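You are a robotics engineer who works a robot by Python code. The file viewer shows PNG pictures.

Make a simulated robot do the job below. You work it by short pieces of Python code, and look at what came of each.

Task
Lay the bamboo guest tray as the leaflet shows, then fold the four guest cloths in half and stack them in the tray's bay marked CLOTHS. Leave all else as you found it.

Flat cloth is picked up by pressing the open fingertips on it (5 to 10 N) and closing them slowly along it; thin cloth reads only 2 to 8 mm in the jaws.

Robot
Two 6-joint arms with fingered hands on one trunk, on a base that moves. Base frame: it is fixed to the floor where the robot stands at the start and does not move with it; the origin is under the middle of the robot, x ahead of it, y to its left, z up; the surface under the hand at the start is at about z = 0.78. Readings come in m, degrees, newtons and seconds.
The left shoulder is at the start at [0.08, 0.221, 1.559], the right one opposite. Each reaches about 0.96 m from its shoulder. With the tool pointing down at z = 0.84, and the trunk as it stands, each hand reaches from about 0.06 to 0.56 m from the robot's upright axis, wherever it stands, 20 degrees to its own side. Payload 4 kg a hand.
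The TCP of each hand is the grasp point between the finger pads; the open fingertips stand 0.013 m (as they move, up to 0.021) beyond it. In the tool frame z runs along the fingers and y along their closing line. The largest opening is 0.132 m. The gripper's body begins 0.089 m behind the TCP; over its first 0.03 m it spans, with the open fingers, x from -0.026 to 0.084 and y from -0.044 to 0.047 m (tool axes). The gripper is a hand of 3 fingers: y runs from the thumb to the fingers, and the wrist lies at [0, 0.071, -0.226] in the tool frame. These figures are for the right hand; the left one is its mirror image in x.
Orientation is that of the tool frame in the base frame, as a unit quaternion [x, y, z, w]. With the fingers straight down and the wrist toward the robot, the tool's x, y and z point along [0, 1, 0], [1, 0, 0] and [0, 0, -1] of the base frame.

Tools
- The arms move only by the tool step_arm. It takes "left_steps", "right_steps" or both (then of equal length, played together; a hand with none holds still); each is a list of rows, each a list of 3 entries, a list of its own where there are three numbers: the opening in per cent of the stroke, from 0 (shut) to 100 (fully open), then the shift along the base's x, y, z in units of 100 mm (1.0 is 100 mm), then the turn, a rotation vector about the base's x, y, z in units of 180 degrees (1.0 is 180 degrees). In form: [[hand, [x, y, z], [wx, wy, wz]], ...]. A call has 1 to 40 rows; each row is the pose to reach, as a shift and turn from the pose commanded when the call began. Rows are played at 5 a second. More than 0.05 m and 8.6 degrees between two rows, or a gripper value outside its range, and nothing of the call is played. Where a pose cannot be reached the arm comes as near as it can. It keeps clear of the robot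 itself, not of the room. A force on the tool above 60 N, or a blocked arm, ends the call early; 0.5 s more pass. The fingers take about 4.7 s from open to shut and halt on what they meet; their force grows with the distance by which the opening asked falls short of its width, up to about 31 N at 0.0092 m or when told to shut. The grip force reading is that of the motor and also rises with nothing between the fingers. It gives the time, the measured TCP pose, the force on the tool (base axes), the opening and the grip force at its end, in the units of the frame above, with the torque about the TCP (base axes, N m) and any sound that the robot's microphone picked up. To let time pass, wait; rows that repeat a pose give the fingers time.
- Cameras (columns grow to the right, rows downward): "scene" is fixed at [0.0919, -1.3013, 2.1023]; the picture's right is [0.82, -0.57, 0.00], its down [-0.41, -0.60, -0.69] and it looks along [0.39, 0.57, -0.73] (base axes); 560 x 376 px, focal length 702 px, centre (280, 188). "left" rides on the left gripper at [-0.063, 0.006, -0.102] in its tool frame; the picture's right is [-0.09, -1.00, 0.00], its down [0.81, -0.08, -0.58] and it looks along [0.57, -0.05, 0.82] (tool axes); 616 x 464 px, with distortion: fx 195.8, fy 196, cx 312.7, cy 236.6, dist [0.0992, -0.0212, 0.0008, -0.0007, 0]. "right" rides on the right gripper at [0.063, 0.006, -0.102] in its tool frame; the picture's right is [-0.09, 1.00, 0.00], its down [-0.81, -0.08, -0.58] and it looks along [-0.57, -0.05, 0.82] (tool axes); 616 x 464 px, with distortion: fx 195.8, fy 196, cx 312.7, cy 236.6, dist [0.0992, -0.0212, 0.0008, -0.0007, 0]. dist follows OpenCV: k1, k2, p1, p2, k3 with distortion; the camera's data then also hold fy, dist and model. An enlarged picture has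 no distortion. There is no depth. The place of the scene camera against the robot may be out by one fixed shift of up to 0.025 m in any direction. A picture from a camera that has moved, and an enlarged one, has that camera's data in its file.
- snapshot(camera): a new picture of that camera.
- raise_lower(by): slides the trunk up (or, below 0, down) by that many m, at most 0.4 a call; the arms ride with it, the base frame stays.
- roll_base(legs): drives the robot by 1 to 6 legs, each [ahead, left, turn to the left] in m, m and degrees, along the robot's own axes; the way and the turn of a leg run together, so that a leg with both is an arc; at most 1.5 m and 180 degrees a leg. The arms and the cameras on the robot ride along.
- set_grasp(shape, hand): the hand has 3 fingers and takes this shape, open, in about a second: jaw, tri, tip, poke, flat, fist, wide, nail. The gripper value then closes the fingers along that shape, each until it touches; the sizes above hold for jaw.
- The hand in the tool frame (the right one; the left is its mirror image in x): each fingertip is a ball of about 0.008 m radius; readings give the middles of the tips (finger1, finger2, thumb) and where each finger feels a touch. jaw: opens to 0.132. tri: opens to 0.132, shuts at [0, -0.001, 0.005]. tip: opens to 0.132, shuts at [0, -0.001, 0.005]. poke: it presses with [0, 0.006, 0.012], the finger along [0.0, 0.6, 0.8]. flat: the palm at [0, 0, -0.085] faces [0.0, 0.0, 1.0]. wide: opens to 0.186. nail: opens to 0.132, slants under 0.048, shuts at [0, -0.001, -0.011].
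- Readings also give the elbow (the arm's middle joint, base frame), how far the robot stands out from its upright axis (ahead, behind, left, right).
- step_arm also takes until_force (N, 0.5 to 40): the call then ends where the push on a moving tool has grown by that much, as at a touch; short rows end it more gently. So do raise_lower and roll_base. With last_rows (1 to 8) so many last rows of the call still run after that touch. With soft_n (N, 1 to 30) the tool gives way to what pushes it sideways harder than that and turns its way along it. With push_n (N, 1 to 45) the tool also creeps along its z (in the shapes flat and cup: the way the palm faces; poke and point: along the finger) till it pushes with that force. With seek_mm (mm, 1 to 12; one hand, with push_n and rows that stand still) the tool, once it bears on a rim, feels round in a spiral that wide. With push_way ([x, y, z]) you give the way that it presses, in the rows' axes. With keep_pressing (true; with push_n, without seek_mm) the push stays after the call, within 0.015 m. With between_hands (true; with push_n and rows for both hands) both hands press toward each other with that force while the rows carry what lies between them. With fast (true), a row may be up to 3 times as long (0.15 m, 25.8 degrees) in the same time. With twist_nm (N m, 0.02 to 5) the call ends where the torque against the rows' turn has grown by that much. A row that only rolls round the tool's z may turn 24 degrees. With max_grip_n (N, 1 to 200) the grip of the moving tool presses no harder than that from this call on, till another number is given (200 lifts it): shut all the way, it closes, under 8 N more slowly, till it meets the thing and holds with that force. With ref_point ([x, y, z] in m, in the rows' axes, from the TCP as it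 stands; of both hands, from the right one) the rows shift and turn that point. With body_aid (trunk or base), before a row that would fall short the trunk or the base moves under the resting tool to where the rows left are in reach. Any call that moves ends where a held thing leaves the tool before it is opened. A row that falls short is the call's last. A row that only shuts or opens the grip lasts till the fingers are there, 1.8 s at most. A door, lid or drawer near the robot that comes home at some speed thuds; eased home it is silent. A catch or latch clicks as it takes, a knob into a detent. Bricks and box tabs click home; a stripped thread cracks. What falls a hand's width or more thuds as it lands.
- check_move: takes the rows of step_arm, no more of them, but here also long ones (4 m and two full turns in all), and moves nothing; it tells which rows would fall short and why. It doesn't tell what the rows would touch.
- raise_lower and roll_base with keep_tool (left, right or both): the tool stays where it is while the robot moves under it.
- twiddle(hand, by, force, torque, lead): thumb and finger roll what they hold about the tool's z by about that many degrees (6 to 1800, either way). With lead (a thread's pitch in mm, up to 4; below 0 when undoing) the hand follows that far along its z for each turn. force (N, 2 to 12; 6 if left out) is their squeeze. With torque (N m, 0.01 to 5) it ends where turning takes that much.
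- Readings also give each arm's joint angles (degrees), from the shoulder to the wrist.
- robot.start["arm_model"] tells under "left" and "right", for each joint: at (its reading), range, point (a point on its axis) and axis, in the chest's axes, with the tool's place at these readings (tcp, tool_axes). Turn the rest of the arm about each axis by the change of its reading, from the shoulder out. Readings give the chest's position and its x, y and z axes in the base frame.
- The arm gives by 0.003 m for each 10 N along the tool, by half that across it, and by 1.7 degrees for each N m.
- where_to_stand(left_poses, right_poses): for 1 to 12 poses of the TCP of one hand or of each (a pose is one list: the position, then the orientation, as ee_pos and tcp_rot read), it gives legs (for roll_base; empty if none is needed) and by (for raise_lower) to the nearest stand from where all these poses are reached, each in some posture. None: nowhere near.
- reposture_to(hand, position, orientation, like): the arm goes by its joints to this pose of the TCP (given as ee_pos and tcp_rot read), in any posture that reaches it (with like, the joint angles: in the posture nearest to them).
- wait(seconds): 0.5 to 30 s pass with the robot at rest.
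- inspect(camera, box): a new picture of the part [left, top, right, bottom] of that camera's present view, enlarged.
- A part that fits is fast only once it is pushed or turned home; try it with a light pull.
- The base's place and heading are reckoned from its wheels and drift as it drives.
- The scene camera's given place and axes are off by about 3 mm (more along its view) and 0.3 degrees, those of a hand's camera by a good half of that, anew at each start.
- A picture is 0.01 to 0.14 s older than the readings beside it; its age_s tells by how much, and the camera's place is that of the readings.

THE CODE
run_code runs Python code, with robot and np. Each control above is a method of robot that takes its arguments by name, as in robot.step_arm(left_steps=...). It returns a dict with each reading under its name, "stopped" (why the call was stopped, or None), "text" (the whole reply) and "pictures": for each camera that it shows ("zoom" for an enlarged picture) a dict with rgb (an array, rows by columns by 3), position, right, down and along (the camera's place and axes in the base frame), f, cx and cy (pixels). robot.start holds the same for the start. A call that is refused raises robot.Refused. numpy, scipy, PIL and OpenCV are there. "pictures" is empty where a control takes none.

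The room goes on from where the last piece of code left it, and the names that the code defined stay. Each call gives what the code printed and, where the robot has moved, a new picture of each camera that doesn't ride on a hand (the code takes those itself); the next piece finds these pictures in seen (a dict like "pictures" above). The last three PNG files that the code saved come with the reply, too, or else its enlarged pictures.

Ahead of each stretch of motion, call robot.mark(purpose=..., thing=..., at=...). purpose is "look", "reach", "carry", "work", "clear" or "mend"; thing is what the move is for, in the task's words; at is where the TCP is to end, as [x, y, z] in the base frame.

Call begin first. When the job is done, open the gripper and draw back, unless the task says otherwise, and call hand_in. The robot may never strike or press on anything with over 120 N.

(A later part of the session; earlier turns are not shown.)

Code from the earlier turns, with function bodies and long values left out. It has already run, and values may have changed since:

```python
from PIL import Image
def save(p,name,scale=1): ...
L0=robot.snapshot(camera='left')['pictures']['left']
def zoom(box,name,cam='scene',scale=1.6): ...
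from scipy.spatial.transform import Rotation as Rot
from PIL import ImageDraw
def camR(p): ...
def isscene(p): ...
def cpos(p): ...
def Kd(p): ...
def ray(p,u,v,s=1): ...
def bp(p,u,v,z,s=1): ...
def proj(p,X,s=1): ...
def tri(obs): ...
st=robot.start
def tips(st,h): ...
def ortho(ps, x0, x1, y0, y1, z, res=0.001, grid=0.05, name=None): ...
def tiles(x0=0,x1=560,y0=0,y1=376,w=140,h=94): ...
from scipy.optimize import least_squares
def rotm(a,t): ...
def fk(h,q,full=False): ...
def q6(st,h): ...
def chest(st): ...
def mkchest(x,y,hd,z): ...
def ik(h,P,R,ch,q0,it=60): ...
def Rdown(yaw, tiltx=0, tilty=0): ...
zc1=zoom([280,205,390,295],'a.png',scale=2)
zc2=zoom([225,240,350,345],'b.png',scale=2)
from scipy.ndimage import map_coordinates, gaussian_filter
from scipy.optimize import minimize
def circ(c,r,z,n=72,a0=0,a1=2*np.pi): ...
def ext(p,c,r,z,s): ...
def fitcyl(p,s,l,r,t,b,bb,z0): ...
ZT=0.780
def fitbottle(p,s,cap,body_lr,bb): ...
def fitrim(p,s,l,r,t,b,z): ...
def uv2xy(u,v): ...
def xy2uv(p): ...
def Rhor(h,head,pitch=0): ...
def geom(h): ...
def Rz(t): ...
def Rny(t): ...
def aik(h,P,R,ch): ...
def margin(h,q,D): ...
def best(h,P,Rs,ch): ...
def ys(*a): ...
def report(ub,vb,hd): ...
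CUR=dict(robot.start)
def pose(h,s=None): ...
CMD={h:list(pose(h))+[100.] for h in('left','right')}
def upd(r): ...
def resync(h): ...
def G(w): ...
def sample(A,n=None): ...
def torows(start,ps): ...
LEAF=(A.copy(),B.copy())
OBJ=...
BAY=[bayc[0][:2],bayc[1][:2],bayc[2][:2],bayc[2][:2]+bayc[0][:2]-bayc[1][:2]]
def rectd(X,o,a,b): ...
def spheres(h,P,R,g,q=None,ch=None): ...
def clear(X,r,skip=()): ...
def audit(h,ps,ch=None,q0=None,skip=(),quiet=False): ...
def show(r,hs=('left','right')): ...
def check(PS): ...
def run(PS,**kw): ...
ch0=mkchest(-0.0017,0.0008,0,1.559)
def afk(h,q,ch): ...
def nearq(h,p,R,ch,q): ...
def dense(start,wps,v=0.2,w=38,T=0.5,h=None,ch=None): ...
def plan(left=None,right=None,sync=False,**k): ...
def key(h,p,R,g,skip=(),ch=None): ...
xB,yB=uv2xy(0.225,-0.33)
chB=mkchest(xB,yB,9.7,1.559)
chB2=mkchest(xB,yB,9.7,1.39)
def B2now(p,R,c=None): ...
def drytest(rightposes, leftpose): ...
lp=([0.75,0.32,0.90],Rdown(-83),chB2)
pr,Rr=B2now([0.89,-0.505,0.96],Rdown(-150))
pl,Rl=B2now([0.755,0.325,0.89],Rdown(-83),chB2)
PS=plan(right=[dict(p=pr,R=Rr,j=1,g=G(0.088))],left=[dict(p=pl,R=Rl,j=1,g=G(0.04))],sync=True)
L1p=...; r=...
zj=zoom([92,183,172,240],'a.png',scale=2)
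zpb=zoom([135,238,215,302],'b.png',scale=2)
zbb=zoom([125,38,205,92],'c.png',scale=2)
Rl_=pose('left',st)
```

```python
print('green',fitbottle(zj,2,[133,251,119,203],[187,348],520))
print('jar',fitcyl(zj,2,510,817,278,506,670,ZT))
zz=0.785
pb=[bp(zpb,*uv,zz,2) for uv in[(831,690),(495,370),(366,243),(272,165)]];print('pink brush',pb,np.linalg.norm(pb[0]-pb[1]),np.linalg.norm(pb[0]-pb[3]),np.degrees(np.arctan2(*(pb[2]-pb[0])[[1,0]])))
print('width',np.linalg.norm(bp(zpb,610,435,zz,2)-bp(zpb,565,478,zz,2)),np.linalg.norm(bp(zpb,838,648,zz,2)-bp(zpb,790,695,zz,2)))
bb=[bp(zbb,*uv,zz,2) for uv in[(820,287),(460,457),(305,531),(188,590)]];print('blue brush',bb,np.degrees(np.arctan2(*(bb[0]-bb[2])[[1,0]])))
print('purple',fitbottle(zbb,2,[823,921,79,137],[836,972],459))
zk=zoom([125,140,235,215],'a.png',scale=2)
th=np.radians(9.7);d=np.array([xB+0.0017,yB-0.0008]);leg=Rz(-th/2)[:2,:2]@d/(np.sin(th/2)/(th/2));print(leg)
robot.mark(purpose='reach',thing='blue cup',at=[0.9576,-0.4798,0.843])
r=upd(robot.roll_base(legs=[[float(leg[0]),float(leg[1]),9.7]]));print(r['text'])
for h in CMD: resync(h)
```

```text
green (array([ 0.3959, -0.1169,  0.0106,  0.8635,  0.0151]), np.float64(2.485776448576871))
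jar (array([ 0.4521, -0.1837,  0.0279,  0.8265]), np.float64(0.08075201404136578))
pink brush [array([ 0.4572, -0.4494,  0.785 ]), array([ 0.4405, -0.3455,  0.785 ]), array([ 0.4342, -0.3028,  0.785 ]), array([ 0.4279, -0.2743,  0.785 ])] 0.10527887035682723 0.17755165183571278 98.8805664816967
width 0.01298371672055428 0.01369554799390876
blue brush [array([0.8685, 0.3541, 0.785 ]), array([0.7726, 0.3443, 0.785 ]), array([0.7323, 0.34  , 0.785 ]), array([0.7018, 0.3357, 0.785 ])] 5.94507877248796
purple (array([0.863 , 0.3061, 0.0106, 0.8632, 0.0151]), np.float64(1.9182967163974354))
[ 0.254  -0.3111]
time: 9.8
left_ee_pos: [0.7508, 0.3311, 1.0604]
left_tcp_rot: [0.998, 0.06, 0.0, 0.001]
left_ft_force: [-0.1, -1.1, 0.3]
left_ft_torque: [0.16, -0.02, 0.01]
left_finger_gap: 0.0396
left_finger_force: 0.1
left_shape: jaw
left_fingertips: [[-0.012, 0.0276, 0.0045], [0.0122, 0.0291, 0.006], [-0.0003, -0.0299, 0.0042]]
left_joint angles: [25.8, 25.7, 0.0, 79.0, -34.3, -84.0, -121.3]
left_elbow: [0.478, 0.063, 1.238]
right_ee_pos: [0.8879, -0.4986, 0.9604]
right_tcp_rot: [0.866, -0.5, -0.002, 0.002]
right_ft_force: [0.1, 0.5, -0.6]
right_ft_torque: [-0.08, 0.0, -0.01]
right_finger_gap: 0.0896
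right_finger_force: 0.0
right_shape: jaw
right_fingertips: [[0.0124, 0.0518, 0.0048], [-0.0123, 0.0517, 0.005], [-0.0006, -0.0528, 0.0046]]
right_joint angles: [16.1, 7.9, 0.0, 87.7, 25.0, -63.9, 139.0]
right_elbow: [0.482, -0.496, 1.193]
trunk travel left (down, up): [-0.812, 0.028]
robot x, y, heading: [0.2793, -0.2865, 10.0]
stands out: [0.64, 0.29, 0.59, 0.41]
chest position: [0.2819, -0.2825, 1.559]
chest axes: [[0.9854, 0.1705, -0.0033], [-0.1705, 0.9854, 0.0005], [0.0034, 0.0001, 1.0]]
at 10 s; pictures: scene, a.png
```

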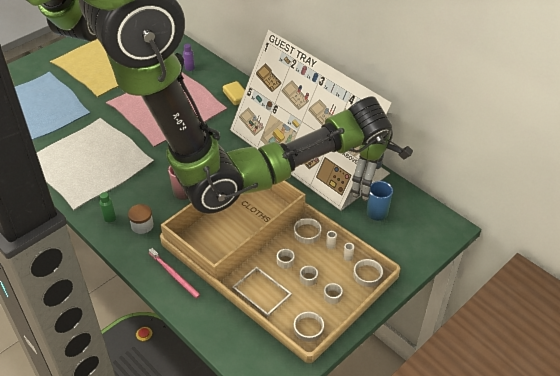

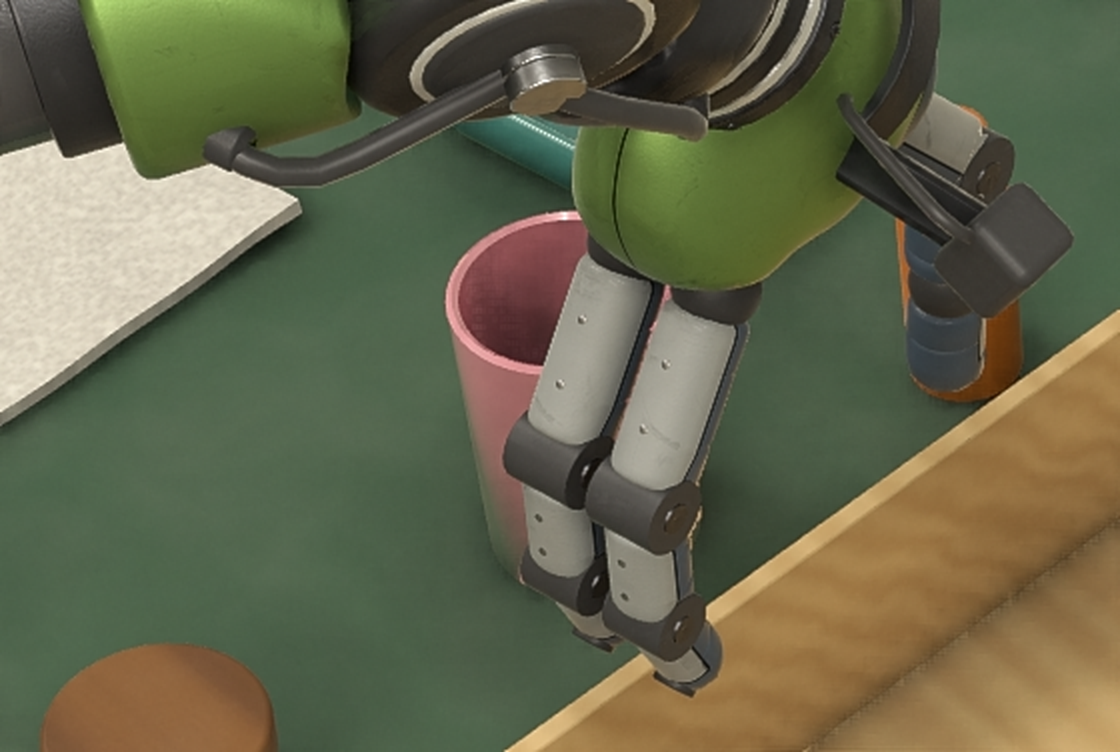

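```python
zk2=zoom([335,125,425,215],'a.png',scale=2)
R2=robot.snapshot(camera='right')['pictures']['right'];L2p=robot.snapshot(camera='left')['pictures']['left']
save(R2,'r.png',1.5);save(L2p,'l.png',1.5)
ST2=dict(CUR)
```

```text
at 10 s; pictures: a.png, r.png, l.png
```

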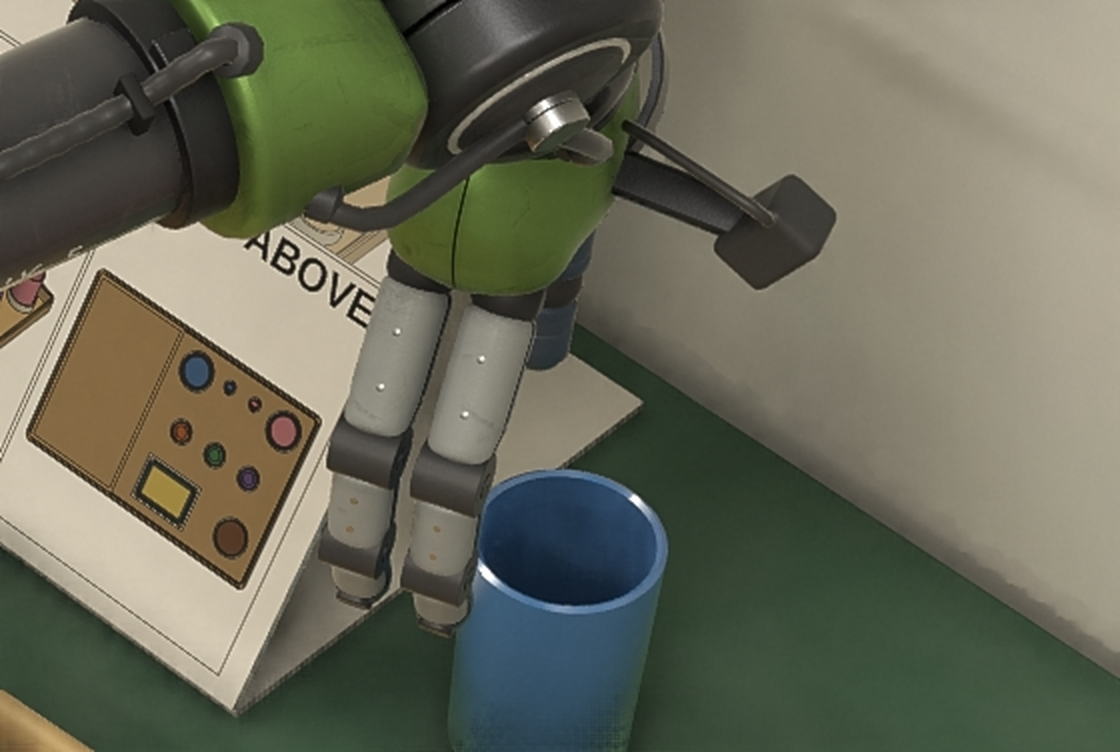

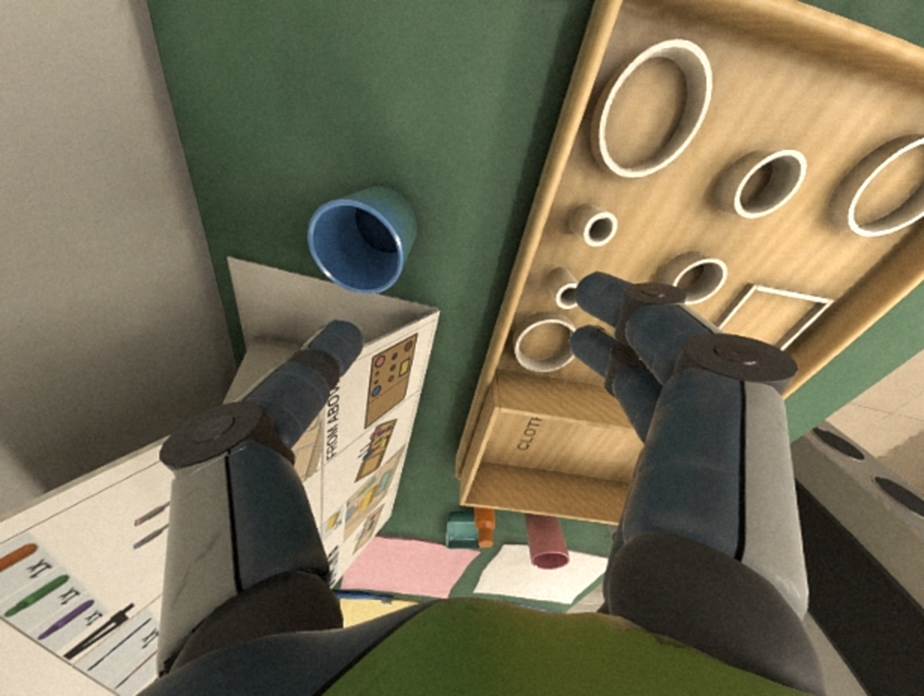

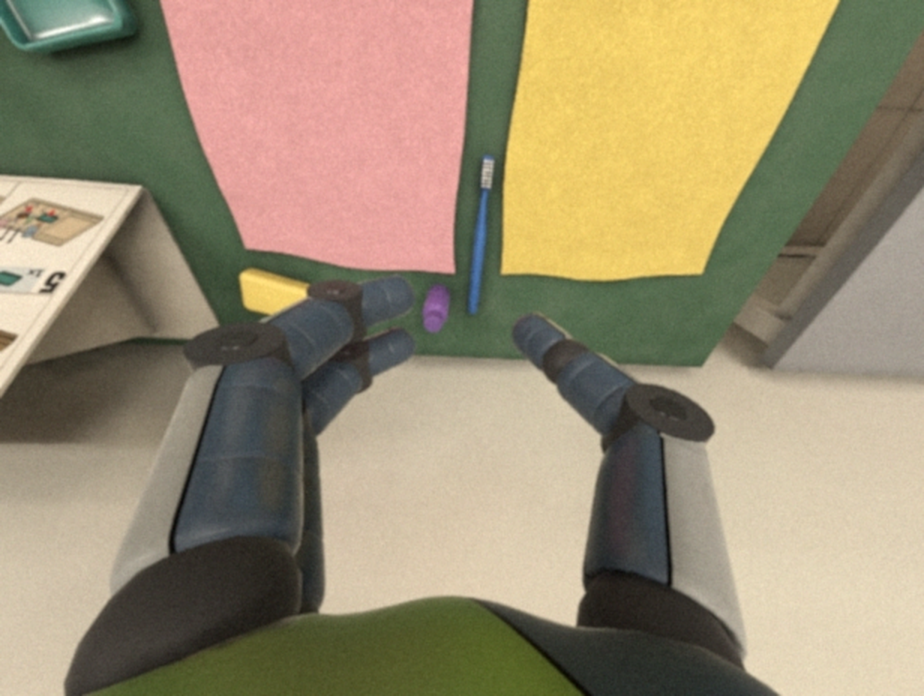

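```python
P1=(np.array([0.5647,-0.3161,0.9611]),Rot.from_quat([0.82,-0.572,-0.001,0.001]).as_matrix());P2=pose('right')
for a,b,x in[((666,364),(481,359),0.012),((643,429),(464,415),0.012),((582,319),(396,331),-0.012),((560,384),(380,387),-0.012)]:
    for zt in(-0.075,):
        z=P1[0][2]-(zt if a[1] in(364,319) else zt+0.016)
        t1=P1[1].T@(bp(zk,*a,z,2)-P1[0]);t2=P2[1].T@(bp(zk2,*b,z-0.0007,2)-P2[0]);print(t1,t2,'scene-told',P2[1]@(t2-t1))
def lum(p): return gaussian_filter(np.asarray(p['rgb'],float).mean(2),0.6)
def fitring(p,c,ro,z,wall=0.003,mask=None,sr=0.008,chan=None):
    I=lum(p) if chan is None else gaussian_filter(np.asarray(p['rgb'],float)@np.array(chan),0.6)
    def samp(c,r):
        uv=proj(p,circ(c,r,z,90));v=map_coordinates(I,[uv[:,1],uv[:,0]],order=1,mode='nearest');return v
    def sc(c):
        m=samp(c,ro-wall/2);d=np.minimum(m-samp(c,ro+wall*0.5),m-samp(c,ro-wall*1.5))+0.5*(2*m-samp(c,ro+wall*0.5)-samp(c,ro-wall*1.5));return -np.mean(np.clip(d,-20,200))
    g=[(sc(np.array(c)+[a,b]),a,b) for a in np.arange(-sr,sr+1e-9,0.001) for b in np.arange(-sr,sr+1e-9,0.001)];_,a,b=min(g)
    o=minimize(lambda x:sc(np.array(c)+x/1000),[a*1000,b*1000],method='Nelder-Mead',options=dict(xatol=0.02,initial_simplex=np.array([[a,b],[a+.0005,b],[a,b+.0005]])*1000))
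    return np.array(c)+o.x/1000,-o.fun
RING={'cupL':([0.7695,-0.4392],0.0332,0.803),'tubeL':([0.7936,-0.5014],0.0116,0.826),'tubeR':([0.8054,-0.553],0.0116,0.826),'cupR':([0.81,-0.6196],0.0332,0.803),
'b1':([0.6763,-0.4798],0.0207,0.807),'b2':([0.692,-0.5502],0.0207,0.807),'b3':([0.7078,-0.6206],0.0207,0.807),'jar':([0.6136,-0.6578],0.0328,0.802)}
zR=zoom([300,10,600,260],'a.png',cam='right',scale=1.8)
im=Image.fromarray(zR['rgb']).resize((1108,831),Image.LANCZOS);d=ImageDraw.Draw(im)
for k,(c,ro,z) in RING.items():
    cs,s1=fitring(zc1 if k in('cupL','tubeL','tubeR','cupR','b1','b2') else zc2,c,ro,z,sr=0.002)
    cr,s2=fitring(zR,c,ro,z);print(k,cs,round(s1),cr,round(s2),(cr-cs)*1000)
    RING[k]=(cs,ro,z)
    d.line([tuple(x) for x in proj(zR,circ(cr,ro,z),1.8)],fill='red')
im.save('a.png')
zC=zoom([190,110,300,210],'b.png',cam='right',scale=1.5)
```

```text
[ 0.0062  0.0408 -0.0749] [ 0.0159  0.0415 -0.0748] scene-told [ 0.0043 -0.0087 -0.0001]
[ 0.0034  0.0473 -0.0589] [ 0.0149  0.0468 -0.0588] scene-told [ 0.0061 -0.0096 -0.0001]
[-0.0171  0.0409 -0.0749] [-0.0075  0.0413 -0.0748] scene-told [ 0.0045 -0.0085 -0.0001]
[-0.0198  0.0474 -0.0589] [-0.0085  0.0466 -0.0587] scene-told [ 0.0063 -0.0095 -0.0001]
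cupL [ 0.7695 -0.4387] 110 [ 0.7675 -0.4335] 107 [-1.9976  5.2528]
tubeL [ 0.793  -0.5016] 148 [ 0.7926 -0.4968] 124 [-0.3784  4.7978]
tubeR [ 0.8045 -0.5534] 150 [ 0.8044 -0.5487] 175 [-0.1314  4.7059]
cupR [ 0.8099 -0.6199] 142 [ 0.8084 -0.6156] 172 [-1.4768  4.3241]
b1 [ 0.6763 -0.4797] 146 [ 0.6661 -0.4808] 2 [-10.1592  -1.144 ]
b2 [ 0.6918 -0.55  ] 151 [ 0.6896 -0.5461] 127 [-2.1685  3.9388]
b3 [ 0.7077 -0.6205] 152 [ 0.7058 -0.6172] 167 [-1.9378  3.3217]
jar [ 0.6127 -0.6581] 157 [ 0.612  -0.6544] 136 [-0.6278  3.6177]
at 10 s; pictures: a.png, b.png
```

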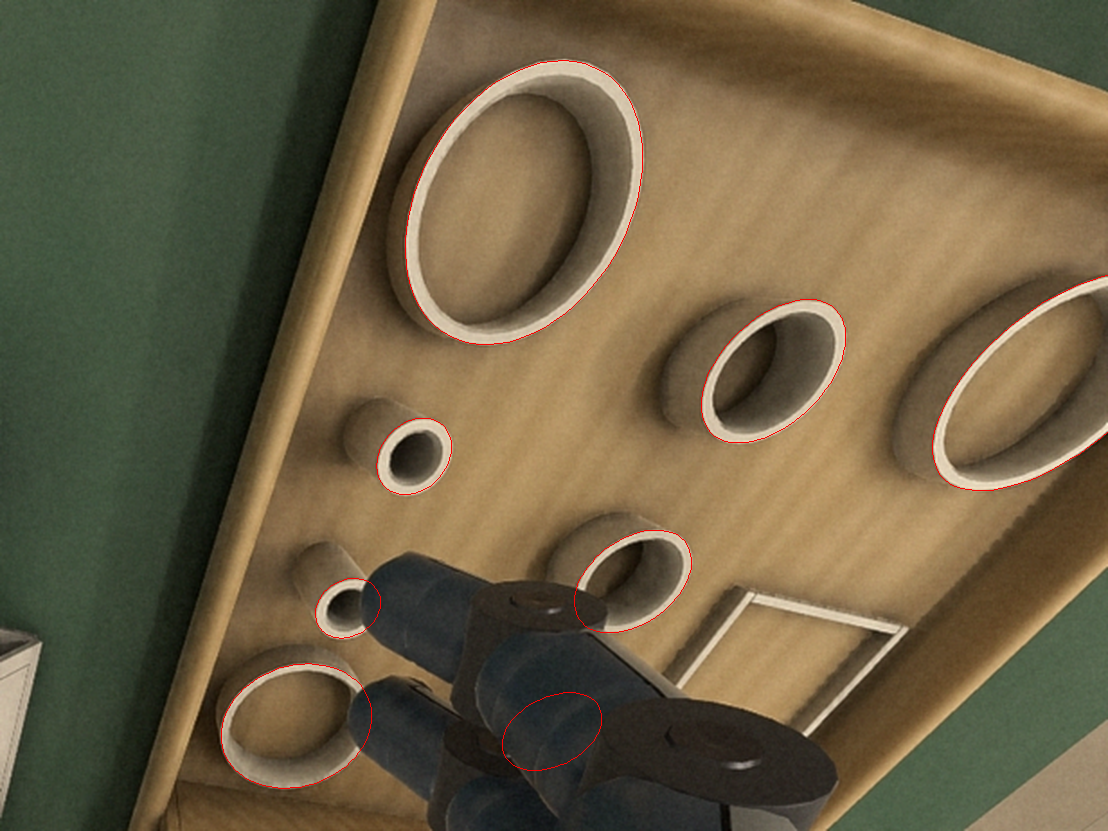

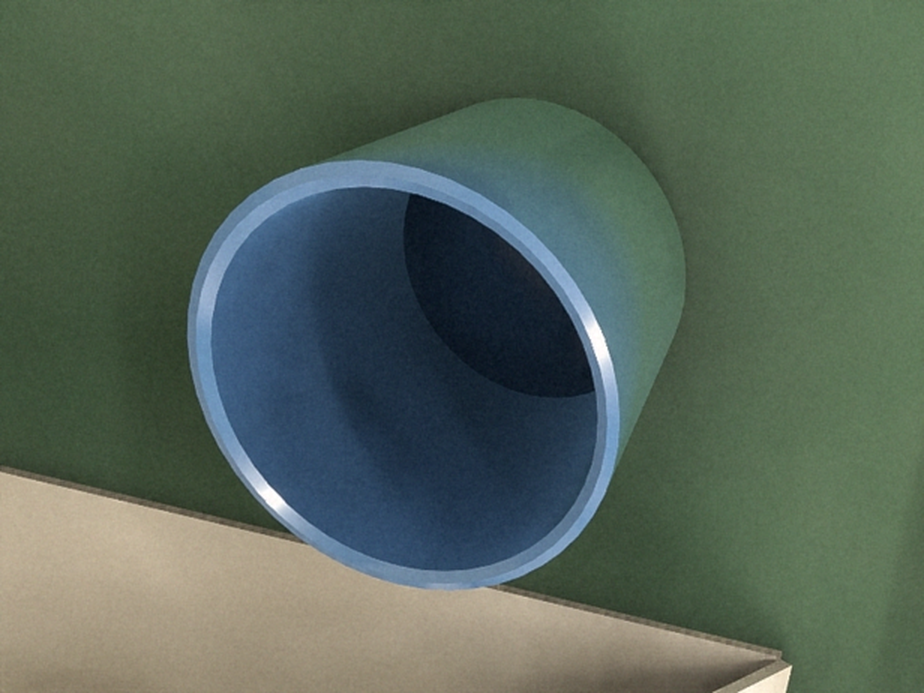

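```python
print(fitrim(zC,1.5,188,620,159,589,0.862),fitrim(zC,1.5,211,598,187,570,0.862))
c0=bp(zC,404,374,0.862,1.5)
def f(x):
    e=ext(zC,x[:2],x[2],ZT+0.001,1.5);return np.r_[ext(zC,x[:2],x[2],x[3],1.5)-[188,620,159,589],e[1]-685,e[2]-97]
o=least_squares(f,[c0[0],c0[1],0.029,0.862],x_scale=0.01);print(o.x,o.fun)
print('ring in/out',fitrim(zR,1.8,406,643,59,344,0.803),fitrim(zR,1.8,418,631,73,328,0.803))
print('tube in/out',fitrim(zR,1.8,378,452,418,495,0.826),fitrim(zR,1.8,389,442,430,483,0.826))
print('bottle in/out',fitrim(zR,1.8,702,845,299,443,0.807),fitrim(zR,1.8,713,833,312,429,0.807))
# left cam vs scene
print('purple top',bp(L2p,432,322,0.8632,1.5),'brush tail',bp(L2p,473,314,0.785,1.5),'head',bp(L2p,488,156,0.785,1.5))
print('yellow',bp(L2p,502,274,0.783,1.5),bp(zbb,554,311,0.783,2),'pink',bp(L2p,454,274,0.783,1.5),bp(zbb,730,425,0.783,2))
def spheres(h,P,R,g,q=None,ch=None):
    m=1 if h=='right' else -1;o=g/100*0.066;S=[]
    for x,sg in((0.012,1),(-0.012,1),(0,-1)):
        tip=np.array([x,sg*(o+0.0085),0.005]);base=np.array([x,sg*0.03,-0.092]);kn=np.array([x,sg*(0.046+0.17*o),-0.05]);k2=np.array([x,sg*(0.025+0.7*o+0.003),-0.016])
        S+=[(*tip,0.008),(*k2,0.011),(*(k2+kn)/2,0.011),(*kn,0.013),(*(kn+base)/2,0.012)]
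    S+=[(0,0.005,-0.128,0.048),(m*0.066,0.006,-0.108,0.02),(-m*0.055,-0.01,-0.125,0.022),(0,0.035,-0.18,0.045),(0,0.071,-0.226,0.062)]
    S=np.array(S);X=P+S[:,:3]@R.T;r=S[:,3]
    if q is not None:
        _,_,pts,_=fk(h,q,True);pts=ch[0]+pts@ch[1].T
        E=[pts[2]+(pts[4]-pts[2])*s for s in np.linspace(0,0.85,6)]
        X=np.vstack([X,E]);r=np.r_[r,0.07,0.065,0.06,0.05,0.045,0.045]
    return X,r
```

```text
(array([ 0.9571, -0.4732,  0.0295]), np.float64(0.07574567619087702)) (array([ 0.9571, -0.4731,  0.0264]), np.float64(0.5564059704067859))
[ 0.9595 -0.4685  0.0312  0.8505] [ 0.206   0.0717  0.1048  0.2256 -0.3619 -0.3825]
ring in/out (array([ 0.8085, -0.6159,  0.0332]), np.float64(0.31356418316789814)) (array([ 0.8089, -0.6166,  0.0297]), np.float64(0.09469159171311503))
tube in/out (array([ 0.8041, -0.5488,  0.0116]), np.float64(0.2544378381085153)) (array([ 0.804 , -0.549 ,  0.0081]), np.float64(0.35924052150346597))
bottle in/out (array([ 0.7058, -0.6173,  0.0206]), np.float64(0.5701809058842855)) (array([ 0.7062, -0.6176,  0.017 ]), np.float64(0.5606111288082616))
purple top [0.8592 0.3111 0.8632] brush tail [0.8782 0.3645 0.785 ] head [0.6984 0.3401 0.785 ]
yellow [0.8143 0.3893 0.783 ] [0.8161 0.3826 0.783 ] pink [0.8276 0.3276 0.783 ] [0.8283 0.3232 0.783 ]
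at 10 s; pictures: none, as the robot has not moved
```

```python
OFF=np.array([-0.0013,0.0044])
for k in OBJ: OBJ[k]=(np.array(OBJ[k][0])+OFF,)+tuple(OBJ[k][1:])
OBJ['jar']=(np.array([0.4521,-0.1837])+OFF,0.028,0.827);OBJ['green']=(np.array([0.3959,-0.1169])+OFF,0.015,0.864)
BAY=[b+OFF for b in BAY];LEAF=tuple(x+np.r_[OFF,0] for x in LEAF)
def hold(h,g,n=1): return [(CMD[h][0],CMD[h][1],g)]*n
def go(PS,skip=(),**kw):
    for h in PS: audit(h,PS[h],skip=skip)
    if len(next(iter(PS.values())))<=40:
        r=robot.check_move(**{h+'_steps':torows(CMD[h],ps) for h,ps in PS.items()})
        if 'every row' not in r['text']: print(r['text']);raise SystemExit('check failed')
    return run(PS,**kw)
def tipinfo(h):
    print('  tips',CUR[h+'_fingertips'],{k:v for k,v in CUR.items() if 'touch' in k and h in k})
cup=np.array([0.957,-0.474]);OBJ['bluecup']=(cup,0.029,0.863)
robot.mark(purpose='reach',thing='blue cup',at=[*cup,0.842])
PS=plan(right=[dict(p=[*cup,0.905],R=Rdown(-152),g=G(0.086)),dict(p=[*cup,0.842],v=0.1)])
go(PS)
r=run({'right':hold('right',0,2)},max_grip_n=12);print(r['text'])
save(robot.snapshot(camera='right')['pictures']['right'],'r.png',1.5)
```

```text
right 8 rows; margin 9 at 7 [ 12.  27.  38.  35. -35. 126.] jump 10 end [ 12.  27.  38.  35. -35. 126.] | near: {'leaflet': (28, 7), 'bluecup': (15, 5)}
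t 11.9 stopped: None
  right [ 0.9569 -0.4735  0.8423] err [-0.1  0.5  0.3] aerr 0.2 F [0.6, -0.1, 0.0] gap 0.0886 grip 0.1
   right joints allow a turn about the tool's z of: [20.0, -30.0]
t 15.0 stopped: None
  right [ 0.9563 -0.4733  0.8425] err [-0.7  0.7  0.5] aerr 0.2 F [0.6, 0.2, 0.2] gap 0.0492 grip 12.0
   left_mean force: [0.14, -0.65, 0.2] / right_mean force: [0.35, 0.06, 0.19] / right_touch: [[0.0101, 0.0266, 0.005], [-0.0099, 0.027, 0.0059], [-0.0003, -0.0271, 0.0033]] / right joints allow a turn about the tool's z of: [20.0, -30.0]
time: 15.0
left_ee_pos: [0.7496, 0.3319, 1.0602]
left_tcp_rot: [0.998, 0.06, 0.0, 0.002]
left_ft_force: [0.3, -0.6, 0.3]
left_mean force: [0.14, -0.65, 0.2]
left_ft_torque: [0.09, 0.05, 0.01]
left_finger_gap: 0.0396
left_finger_force: 0.0
left_shape: jaw
left_fingertips: [[-0.012, 0.0276, 0.0045], [0.0122, 0.0291, 0.006], [-0.0003, -0.0299, 0.0042]]
left_joint angles: [25.8, 25.6, 0.0, 79.2, -34.3, -84.0, -121.4]
left_elbow: [0.477, 0.063, 1.237]
right_ee_pos: [0.9563, -0.4733, 0.8425]
right_tcp_rot: [0.857, -0.516, 0.0, 0.001]
right_ft_force: [0.6, 0.2, 0.2]
right_mean force: [0.35, 0.06, 0.19]
right_ft_torque: [-0.02, 0.08, 0.01]
right_finger_gap: 0.0492
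right_finger_force: 12.0
right_shape: jaw
right_fingertips: [[0.0115, 0.0323, 0.0055], [-0.0122, 0.0327, 0.0049], [0.0001, -0.0341, 0.0039]]
right_touch: [[0.0101, 0.0266, 0.005], [-0.0099, 0.027, 0.0059], [-0.0003, -0.0271, 0.0033]]
right_joint angles: [12.2, 26.0, 0.0, 41.0, 33.7, -35.8, 127.5]
right_elbow: [0.591, -0.495, 1.239]
right joints allow a turn about the tool's z of: [20.0, -30.0]
trunk travel left (down, up): [-0.812, 0.028]
robot x, y, heading: [0.2792, -0.2864, 10.0]
stands out: [0.71, 0.29, 0.59, 0.39]
chest position: [0.2813, -0.2814, 1.559]
chest axes: [[0.9853, 0.1706, -0.0031], [-0.1706, 0.9853, -0.0003], [0.003, 0.0008, 1.0]]
at 15 s; pictures: scene, r.png
```

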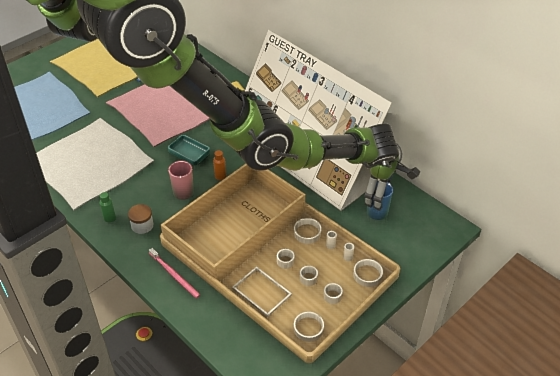

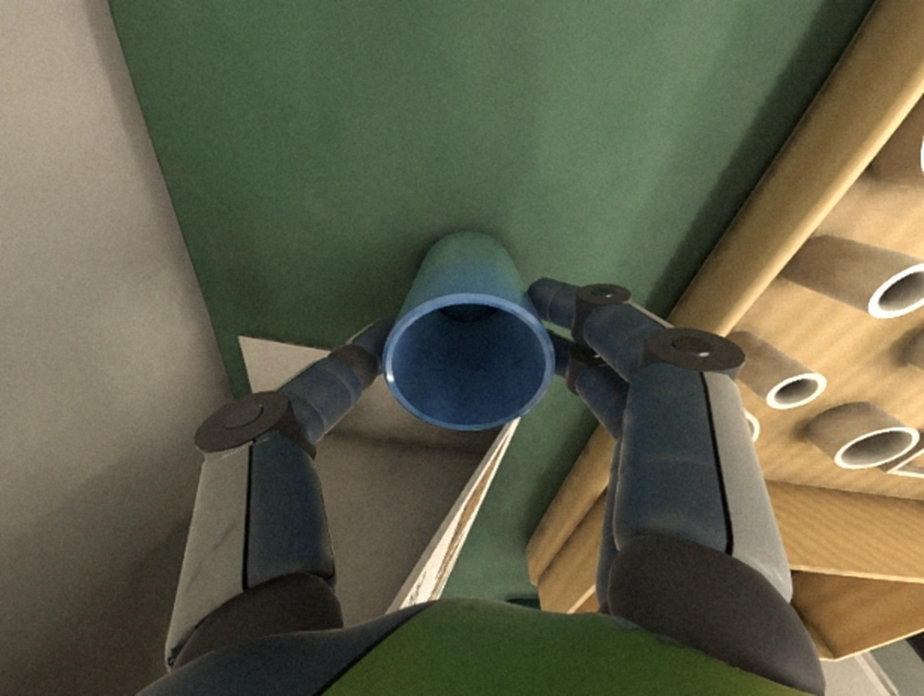

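```python
HELD={'left':None,'right':None}
_sph=spheres
def spheres(h,P,R,g,q=None,ch=None):
    if HELD[h] is not None: g=G(HELD[h]['w'])
    X,r=_sph(h,P,R,g,q,ch)
    if HELD[h] is not None:
        S=np.array(HELD[h]['s']);X=np.vstack([X,P+S[:,:3]@R.T]);r=np.r_[r,S[:,3]]
    return X,r
def cylS(r,z0,z1): 
    return [(0.8*r*np.cos(a),0.8*r*np.sin(a),z,0.2*r) for a in np.arange(8)*np.pi/4 for z in np.linspace(z0,z1-0.2*r,3)]
HELD['right']=dict(w=0.05,s=cylS(0.029,-0.02,0.0625));OBJ.pop('bluecup')
RT={k:np.array(v[0])+OFF for k,v in RING.items()}
tg=RT['cupL']-Rdown(-150)[:2,1]*0.0008
robot.mark(purpose='carry',thing='blue cup',at=[*tg,0.848])
PS=plan(right=[dict(p=[0.956,-0.475,0.905],v=0.12),dict(p=[0.86,-0.475,0.915]),dict(p=[*tg,0.905],R=Rdown(-150)),dict(p=[*tg,0.876],v=0.08)])
go(PS,skip=('table',))
za=zoom([280,195,340,245],'a.png',scale=2)
zb=zoom([230,130,400,300],'b.png',cam='right',scale=1.8)
```

```text
right 13 rows; margin 11 at 0 [ 12.  27.  40.  34. -36. 127.] jump 9 end [  7.  -9.  91.  23. -48. 142.] | near: {'leaflet': (30, 0), 'bay': (22, 10), 'tubeL': (24, 8)}
t 18.6 stopped: None
  right [ 0.7678 -0.4332  0.877 ] err [-1.1  0.7  1. ] aerr 0.2 F [0.1, 0.2, -1.1] gap 0.0492 grip 11.7
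   right_touch: [[0.0099, 0.0269, 0.0052], [-0.011, 0.0268, 0.005], [-0.0014, -0.0274, 0.0038]] / right joints allow a turn about the tool's z of: [10.0, -120.0]
at 19 s; pictures: scene, a.png, b.png
```

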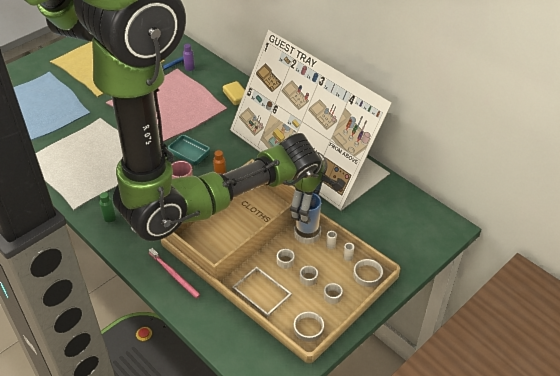

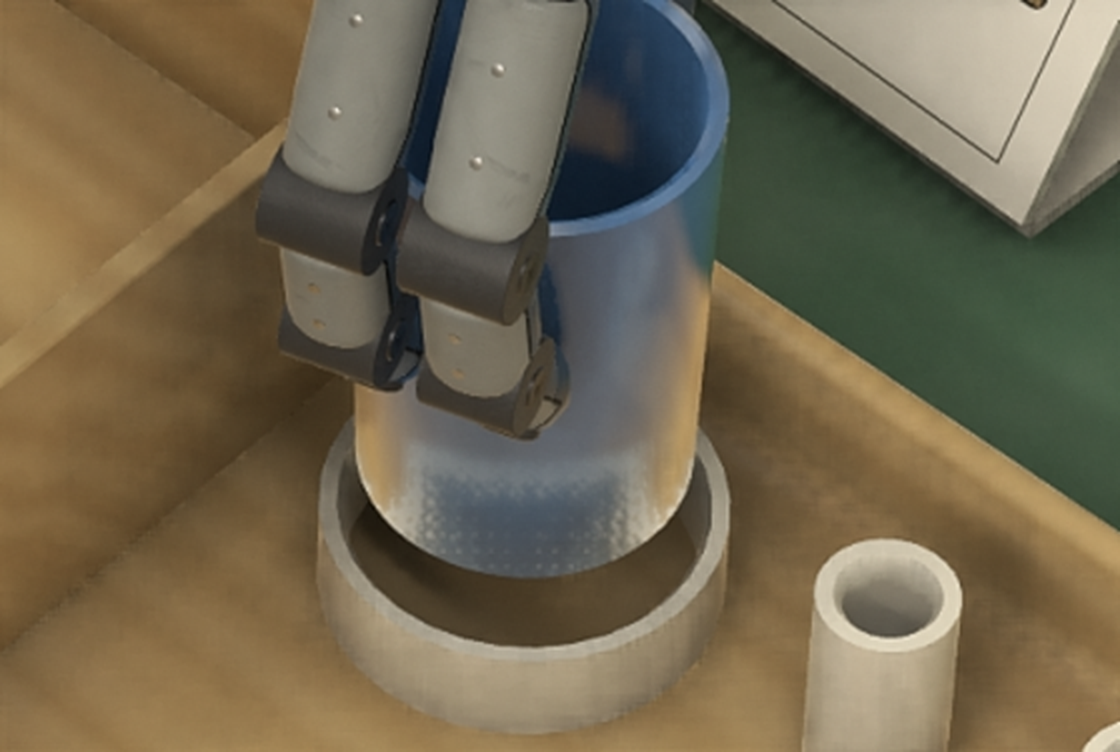

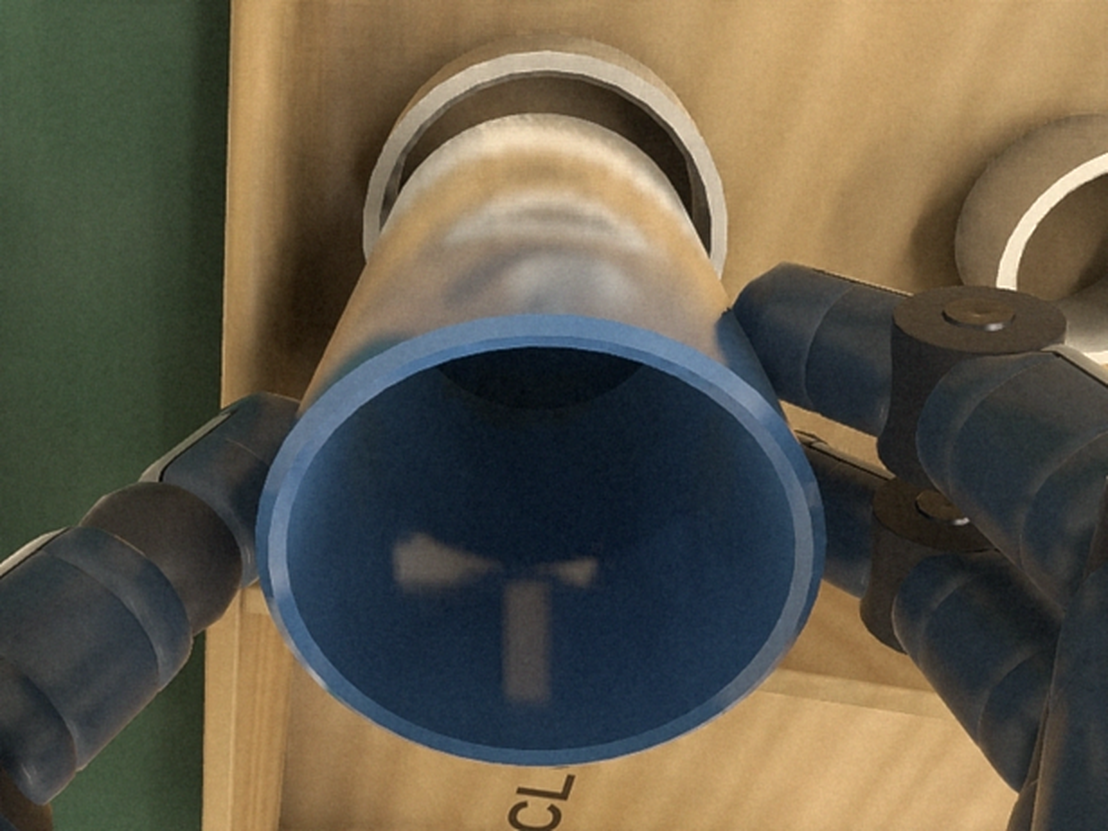

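```python
def fitfoot(p,s,l,r,b,z,r0=0.027):
    c0=bp(p,(l+r)/2,b,z,s)
    o=least_squares(lambda x:ext(p,x[:2],x[2],z,s)[[0,1,3]]-[l,r,b],[c0[0]+0.015,c0[1]+0.015,r0],x_scale=0.01); return o.x
zf=pose('right')[0][2]-0.0625
print('scene foot',fitfoot(za,2,356,697,578,zf+0.001),'ring',fitfoot(za,2,318,731,659,0.803))
P,R=pose('right')
cr,_=fitring(zb,RT['cupL'],0.0332,0.803);print('ring handcam',cr,'tool',R.T@(np.r_[cr,0.803]-P))
c0=bp(zb,541,540,P[2]+0.02,1.8)
o=least_squares(lambda x:ext(zb,x[:2],0.029,x[2],1.8)-[256,826,313,766],[c0[0],c0[1],P[2]+0.02],x_scale=0.01);print('rim tool',R.T@(o.x-P),o.fun)
print('foot near edge tool',R.T@(bp(zb,545,113,zf+0.001,1.8)-P),'ring inner near edge',R.T@(bp(zb,545,71,0.803,1.8)-P))
```

```text
scene foot [ 0.7703 -0.4381  0.0273] ring [ 0.7702 -0.4384  0.0332]
ring handcam [ 0.7682 -0.4353] tool [0.0019 0.0008 0.074 ]
rim tool [ 0.0009 -0.0006 -0.0234] [ 0.1207 -0.1207 -0.1301  0.1816]
foot near edge tool [0.0271 0.0023 0.0615] ring inner near edge [0.031  0.0027 0.0741]
at 19 s; pictures: none, as the robot has not moved
```

```python
def lower(h,z,f=4,step=0.005,dxy=(0,0),**kw):
    p,R,g=CMD[h];n=max(1,int(np.ceil((p[2]-z)/step)))
    ps=[(np.array([p[0]+dxy[0]*min(1,i+1),p[1]+dxy[1]*min(1,i+1),p[2]+(z-p[2])*(i+1)/n]),R,g) for i in range(n)]
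    return run({h:ps},until_force=f,**kw)
r=lower('right',0.844)
```

```text
t 20.8 stopped: stopped in row 7 (right hand): the force on the tool changed by as much as was asked; the commanded pose now lies on the row's line, as far along as the tool got
  right [ 0.7686 -0.4333  0.8493] err [-0.3  0.6  5.3] aerr 0.3 F [-0.1, 0.4, 0.2] gap 0.0494 grip 11.8
   right_touch: [[0.0101, 0.0269, 0.0045], [-0.0095, 0.0274, 0.0053], [-0.0009, -0.0265, 0.0036]] / right joints allow a turn about the tool's z of: [10.0, -330.0] / stopped in row 7 (right hand): the force on the tool changed by as much as was asked; the commanded pose now lies on the row's line, as far along as the tool got
at 21 s; pictures: scene
```

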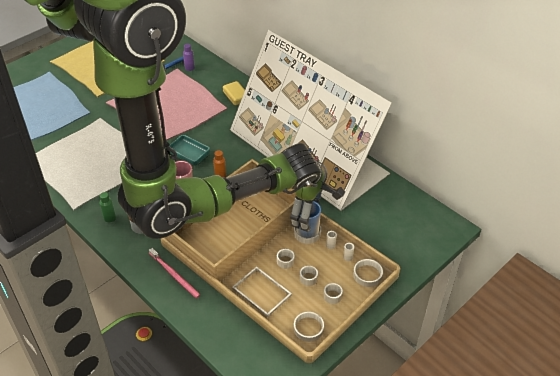

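```python
def run(PS,**kw):
    n=len(next(iter(PS.values())))
    for i in range(0,n,40):
        st0={h:list(CMD[h]) for h in PS}
        r=upd(robot.step_arm(**{h+'_steps':torows(CMD[h],ps[i:i+40]) for h,ps in PS.items()},**kw))
        for h,ps in PS.items():
            CMD[h]=list(ps[min(n,i+40)-1])
        if r['stopped']:
            for h,ps in PS.items():
                seq=[st0[h]]+ps[i:i+40];p,R=pose(h);b=(9,None)
                for a,c in zip(seq[:-1],seq[1:]):
                    d=c[0]-a[0];t=np.clip((p-a[0])@d/max(d@d,1e-12),0,1);q=a[0]+t*d
                    Rq=Rot.from_rotvec(t*Rot.from_matrix(c[1]@a[1].T).as_rotvec()).as_matrix()@a[1]
                    e=np.linalg.norm(q-p)+0.05*Rot.from_matrix(Rq@R.T).magnitude()
                    if e<b[0]:b=(e,[q,Rq,c[2]])
                CMD[h]=b[1]
            show(r,PS.keys());return r
        if any(k in kw for k in('push_n','soft_n')):
            show(r,PS.keys())
            for h in PS: resync(h)
        elif i+40>=n: show(r,PS.keys())
    return r
def release(h,w,n=1):
    HELD[h]=None;return run({h:hold(h,G(w),n)})
CMD['right'][0][:2]=tg;CMD['right'][1]=Rdown(-150)
robot.mark(purpose='clear',thing='blue cup',at=[*tg,0.91])
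release('right',0.074)
OBJ['bluecup']=(RT['cupL'],0.029,0.873)
cup=np.array([0.5885,-0.139]);OBJ['pinkcup']=(cup,0.029,0.866)
robot.mark(purpose='reach',thing='pink cup',at=[*cup,0.842])
PS=plan(right=[dict(p=[*tg,0.915],v=0.15),dict(p=[0.68,-0.28,0.935],R=Rdown(-122),g=G(0.086)),dict(p=[*cup,0.915],R=Rdown(-92)),dict(p=[*cup,0.895],v=0.1)])
go(PS)
zb=zoom([200,100,430,330],'b.png',cam='right',scale=1.5)
za=zoom([280,185,340,245],'a.png',scale=1.5)
```

```text
t 21.9 stopped: None
  right [ 0.7684 -0.4333  0.8495] err [-0.5  0.6  0.2] aerr 0.2 F [0.0, 0.1, -0.3] gap 0.073 grip 0.0
   left_mean force: [0.24, -0.46, 0.14] / right_mean force: [0.06, 0.03, -0.24] / right joints allow a turn about the tool's z of: [10.0, -330.0]
right 15 rows; margin 27 at 7 [-19. -14. 106.  21. -57. 145.] jump 6 end [-45.  -6.  92.  26. -54. 137.] | near: {'bay': (28, 0), 'pinkcup': (25, 14), 'bluecup': (9, 0)}
t 25.3 stopped: None
  right [ 0.5877 -0.138   0.8949] err [-0.8  1.  -0.1] aerr 0.2 F [-0.1, 0.2, 0.0] gap 0.0856 grip 0.2
   right joints allow a turn about the tool's z of: [20.0, -110.0]
at 25 s; pictures: scene, b.png, a.png
```

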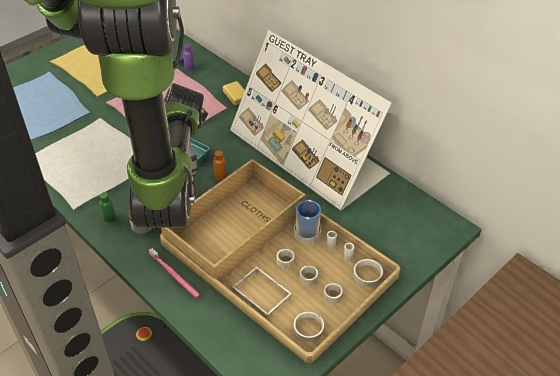

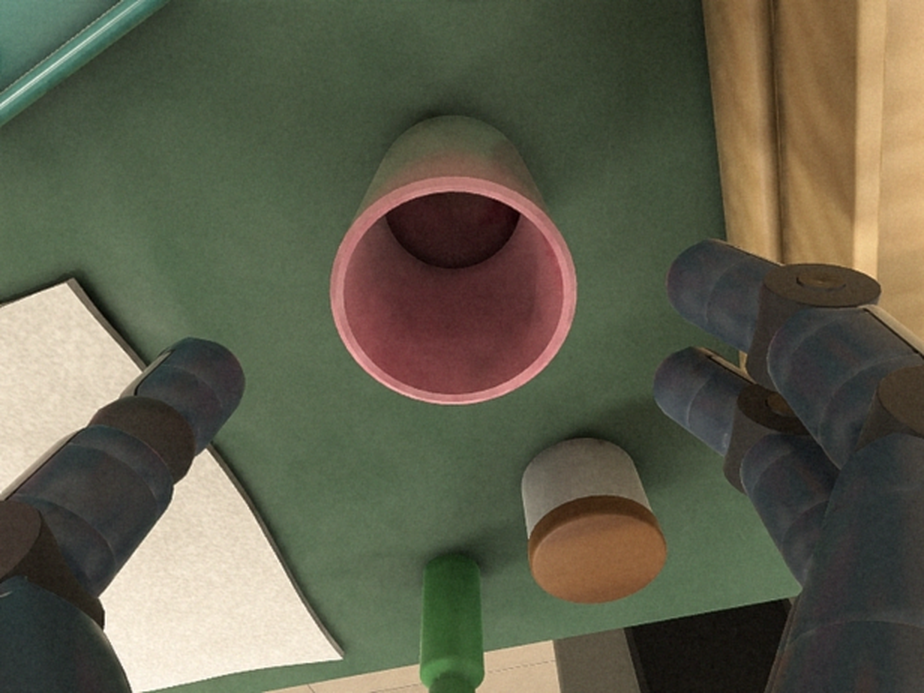

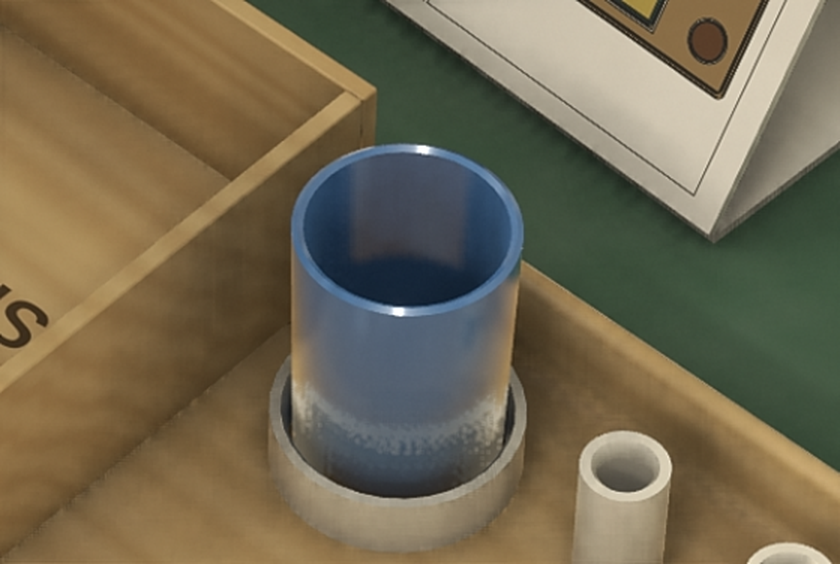

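```python
c=fitrim(zb,1.5,331,577,177,405,0.865);print(c,'jar',fitrim(zb,1.5,528,667,512,603,0.8265))
cup=c[0][:2]
assert np.linalg.norm(cup-CMD['right'][0][:2])<0.006
e=(pose('right')[0]-CMD['right'][0])[:2];cup=cup-e-Rdown(-92)[:2,0]*0.0008
go(plan(right=[dict(p=[*cup,0.842],v=0.1)]))
run({'right':hold('right',0,2)},max_grip_n=12)
assert 0.044<CUR['right_finger_gap']<0.055
zg=pose('right')[0][2]-ZT
HELD['right']=dict(w=0.05,s=cylS(0.029,-0.02,0.0625));OBJ.pop('pinkcup')
tg=RT['cupR']-Rdown(-160)[:2,1]*0.0008+[0.0005,-0.0005]
robot.mark(purpose='carry',thing='pink cup',at=[*tg,0.849])
PS=plan(right=[dict(p=[*cup,0.945],v=0.15),dict(p=[0.67,-0.50,0.95],R=Rdown(-140)),dict(p=[*tg,0.925],R=Rdown(-160)),dict(p=[*tg,0.876],v=0.09)])
go(PS,skip=('table',))
za=zoom([340,235,400,290],'a.png',scale=2)
zb=zoom([230,130,400,300],'b.png',cam='right',scale=1.5)
```

```text
(array([ 0.5888, -0.1382,  0.029 ]), np.float64(0.26622031515023536)) jar (array([ 0.4481, -0.1802,  0.0283]), np.float64(0.8317089306802927))
right 6 rows; margin 35 at 0 [-45.  -6.  92.  26. -53. 137.] jump 3 end [-45.  -4.  81.  30. -46. 131.] | near: {'bay': (27, 5), 'pinkcup': (14, 5)}
t 26.9 stopped: None
  right [ 0.5878 -0.1382  0.8419] err [-1.   1.  -0.1] aerr 0.2 F [0.3, 0.4, 0.2] gap 0.0856 grip 0.1
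   right joints allow a turn about the tool's z of: [20.0, -320.0]
t 29.1 stopped: None
  right [ 0.5877 -0.1382  0.8414] err [-1.1  1.  -0.6] aerr 0.2 F [0.4, 0.4, -0.1] gap 0.0494 grip 11.9
   left_mean force: [0.21, -0.48, 0.14] / right_mean force: [0.25, 0.38, 0.1] / right_touch: [[0.0102, 0.0273, 0.0048], [-0.0115, 0.0272, 0.0053], [-0.0019, -0.0271, 0.004]] / right joints allow a turn about the tool's z of: [20.0, -320.0]
right 23 rows; margin 30 at 11 [  6. -26. 117.  32. -65. 125.] jump 9 end [ 34.   2.  80.  33. -56. 124.] | near: {'bay': (28, 6), 'tubeR': (28, 21)}
t 34.2 stopped: None
  right [ 0.8094 -0.6161  0.8756] err [-0.5 -0.3 -0.4] aerr 0.0 F [0.2, 0.4, -1.6] gap 0.0492 grip 11.7
   right_touch: [[0.0107, 0.0267, 0.0046], [-0.0107, 0.027, 0.0048], [-0.0003, -0.0268, 0.0044]] / right joints allow a turn about the tool's z of: [30.0, -310.0]
at 34 s; pictures: scene, a.png, b.png
```

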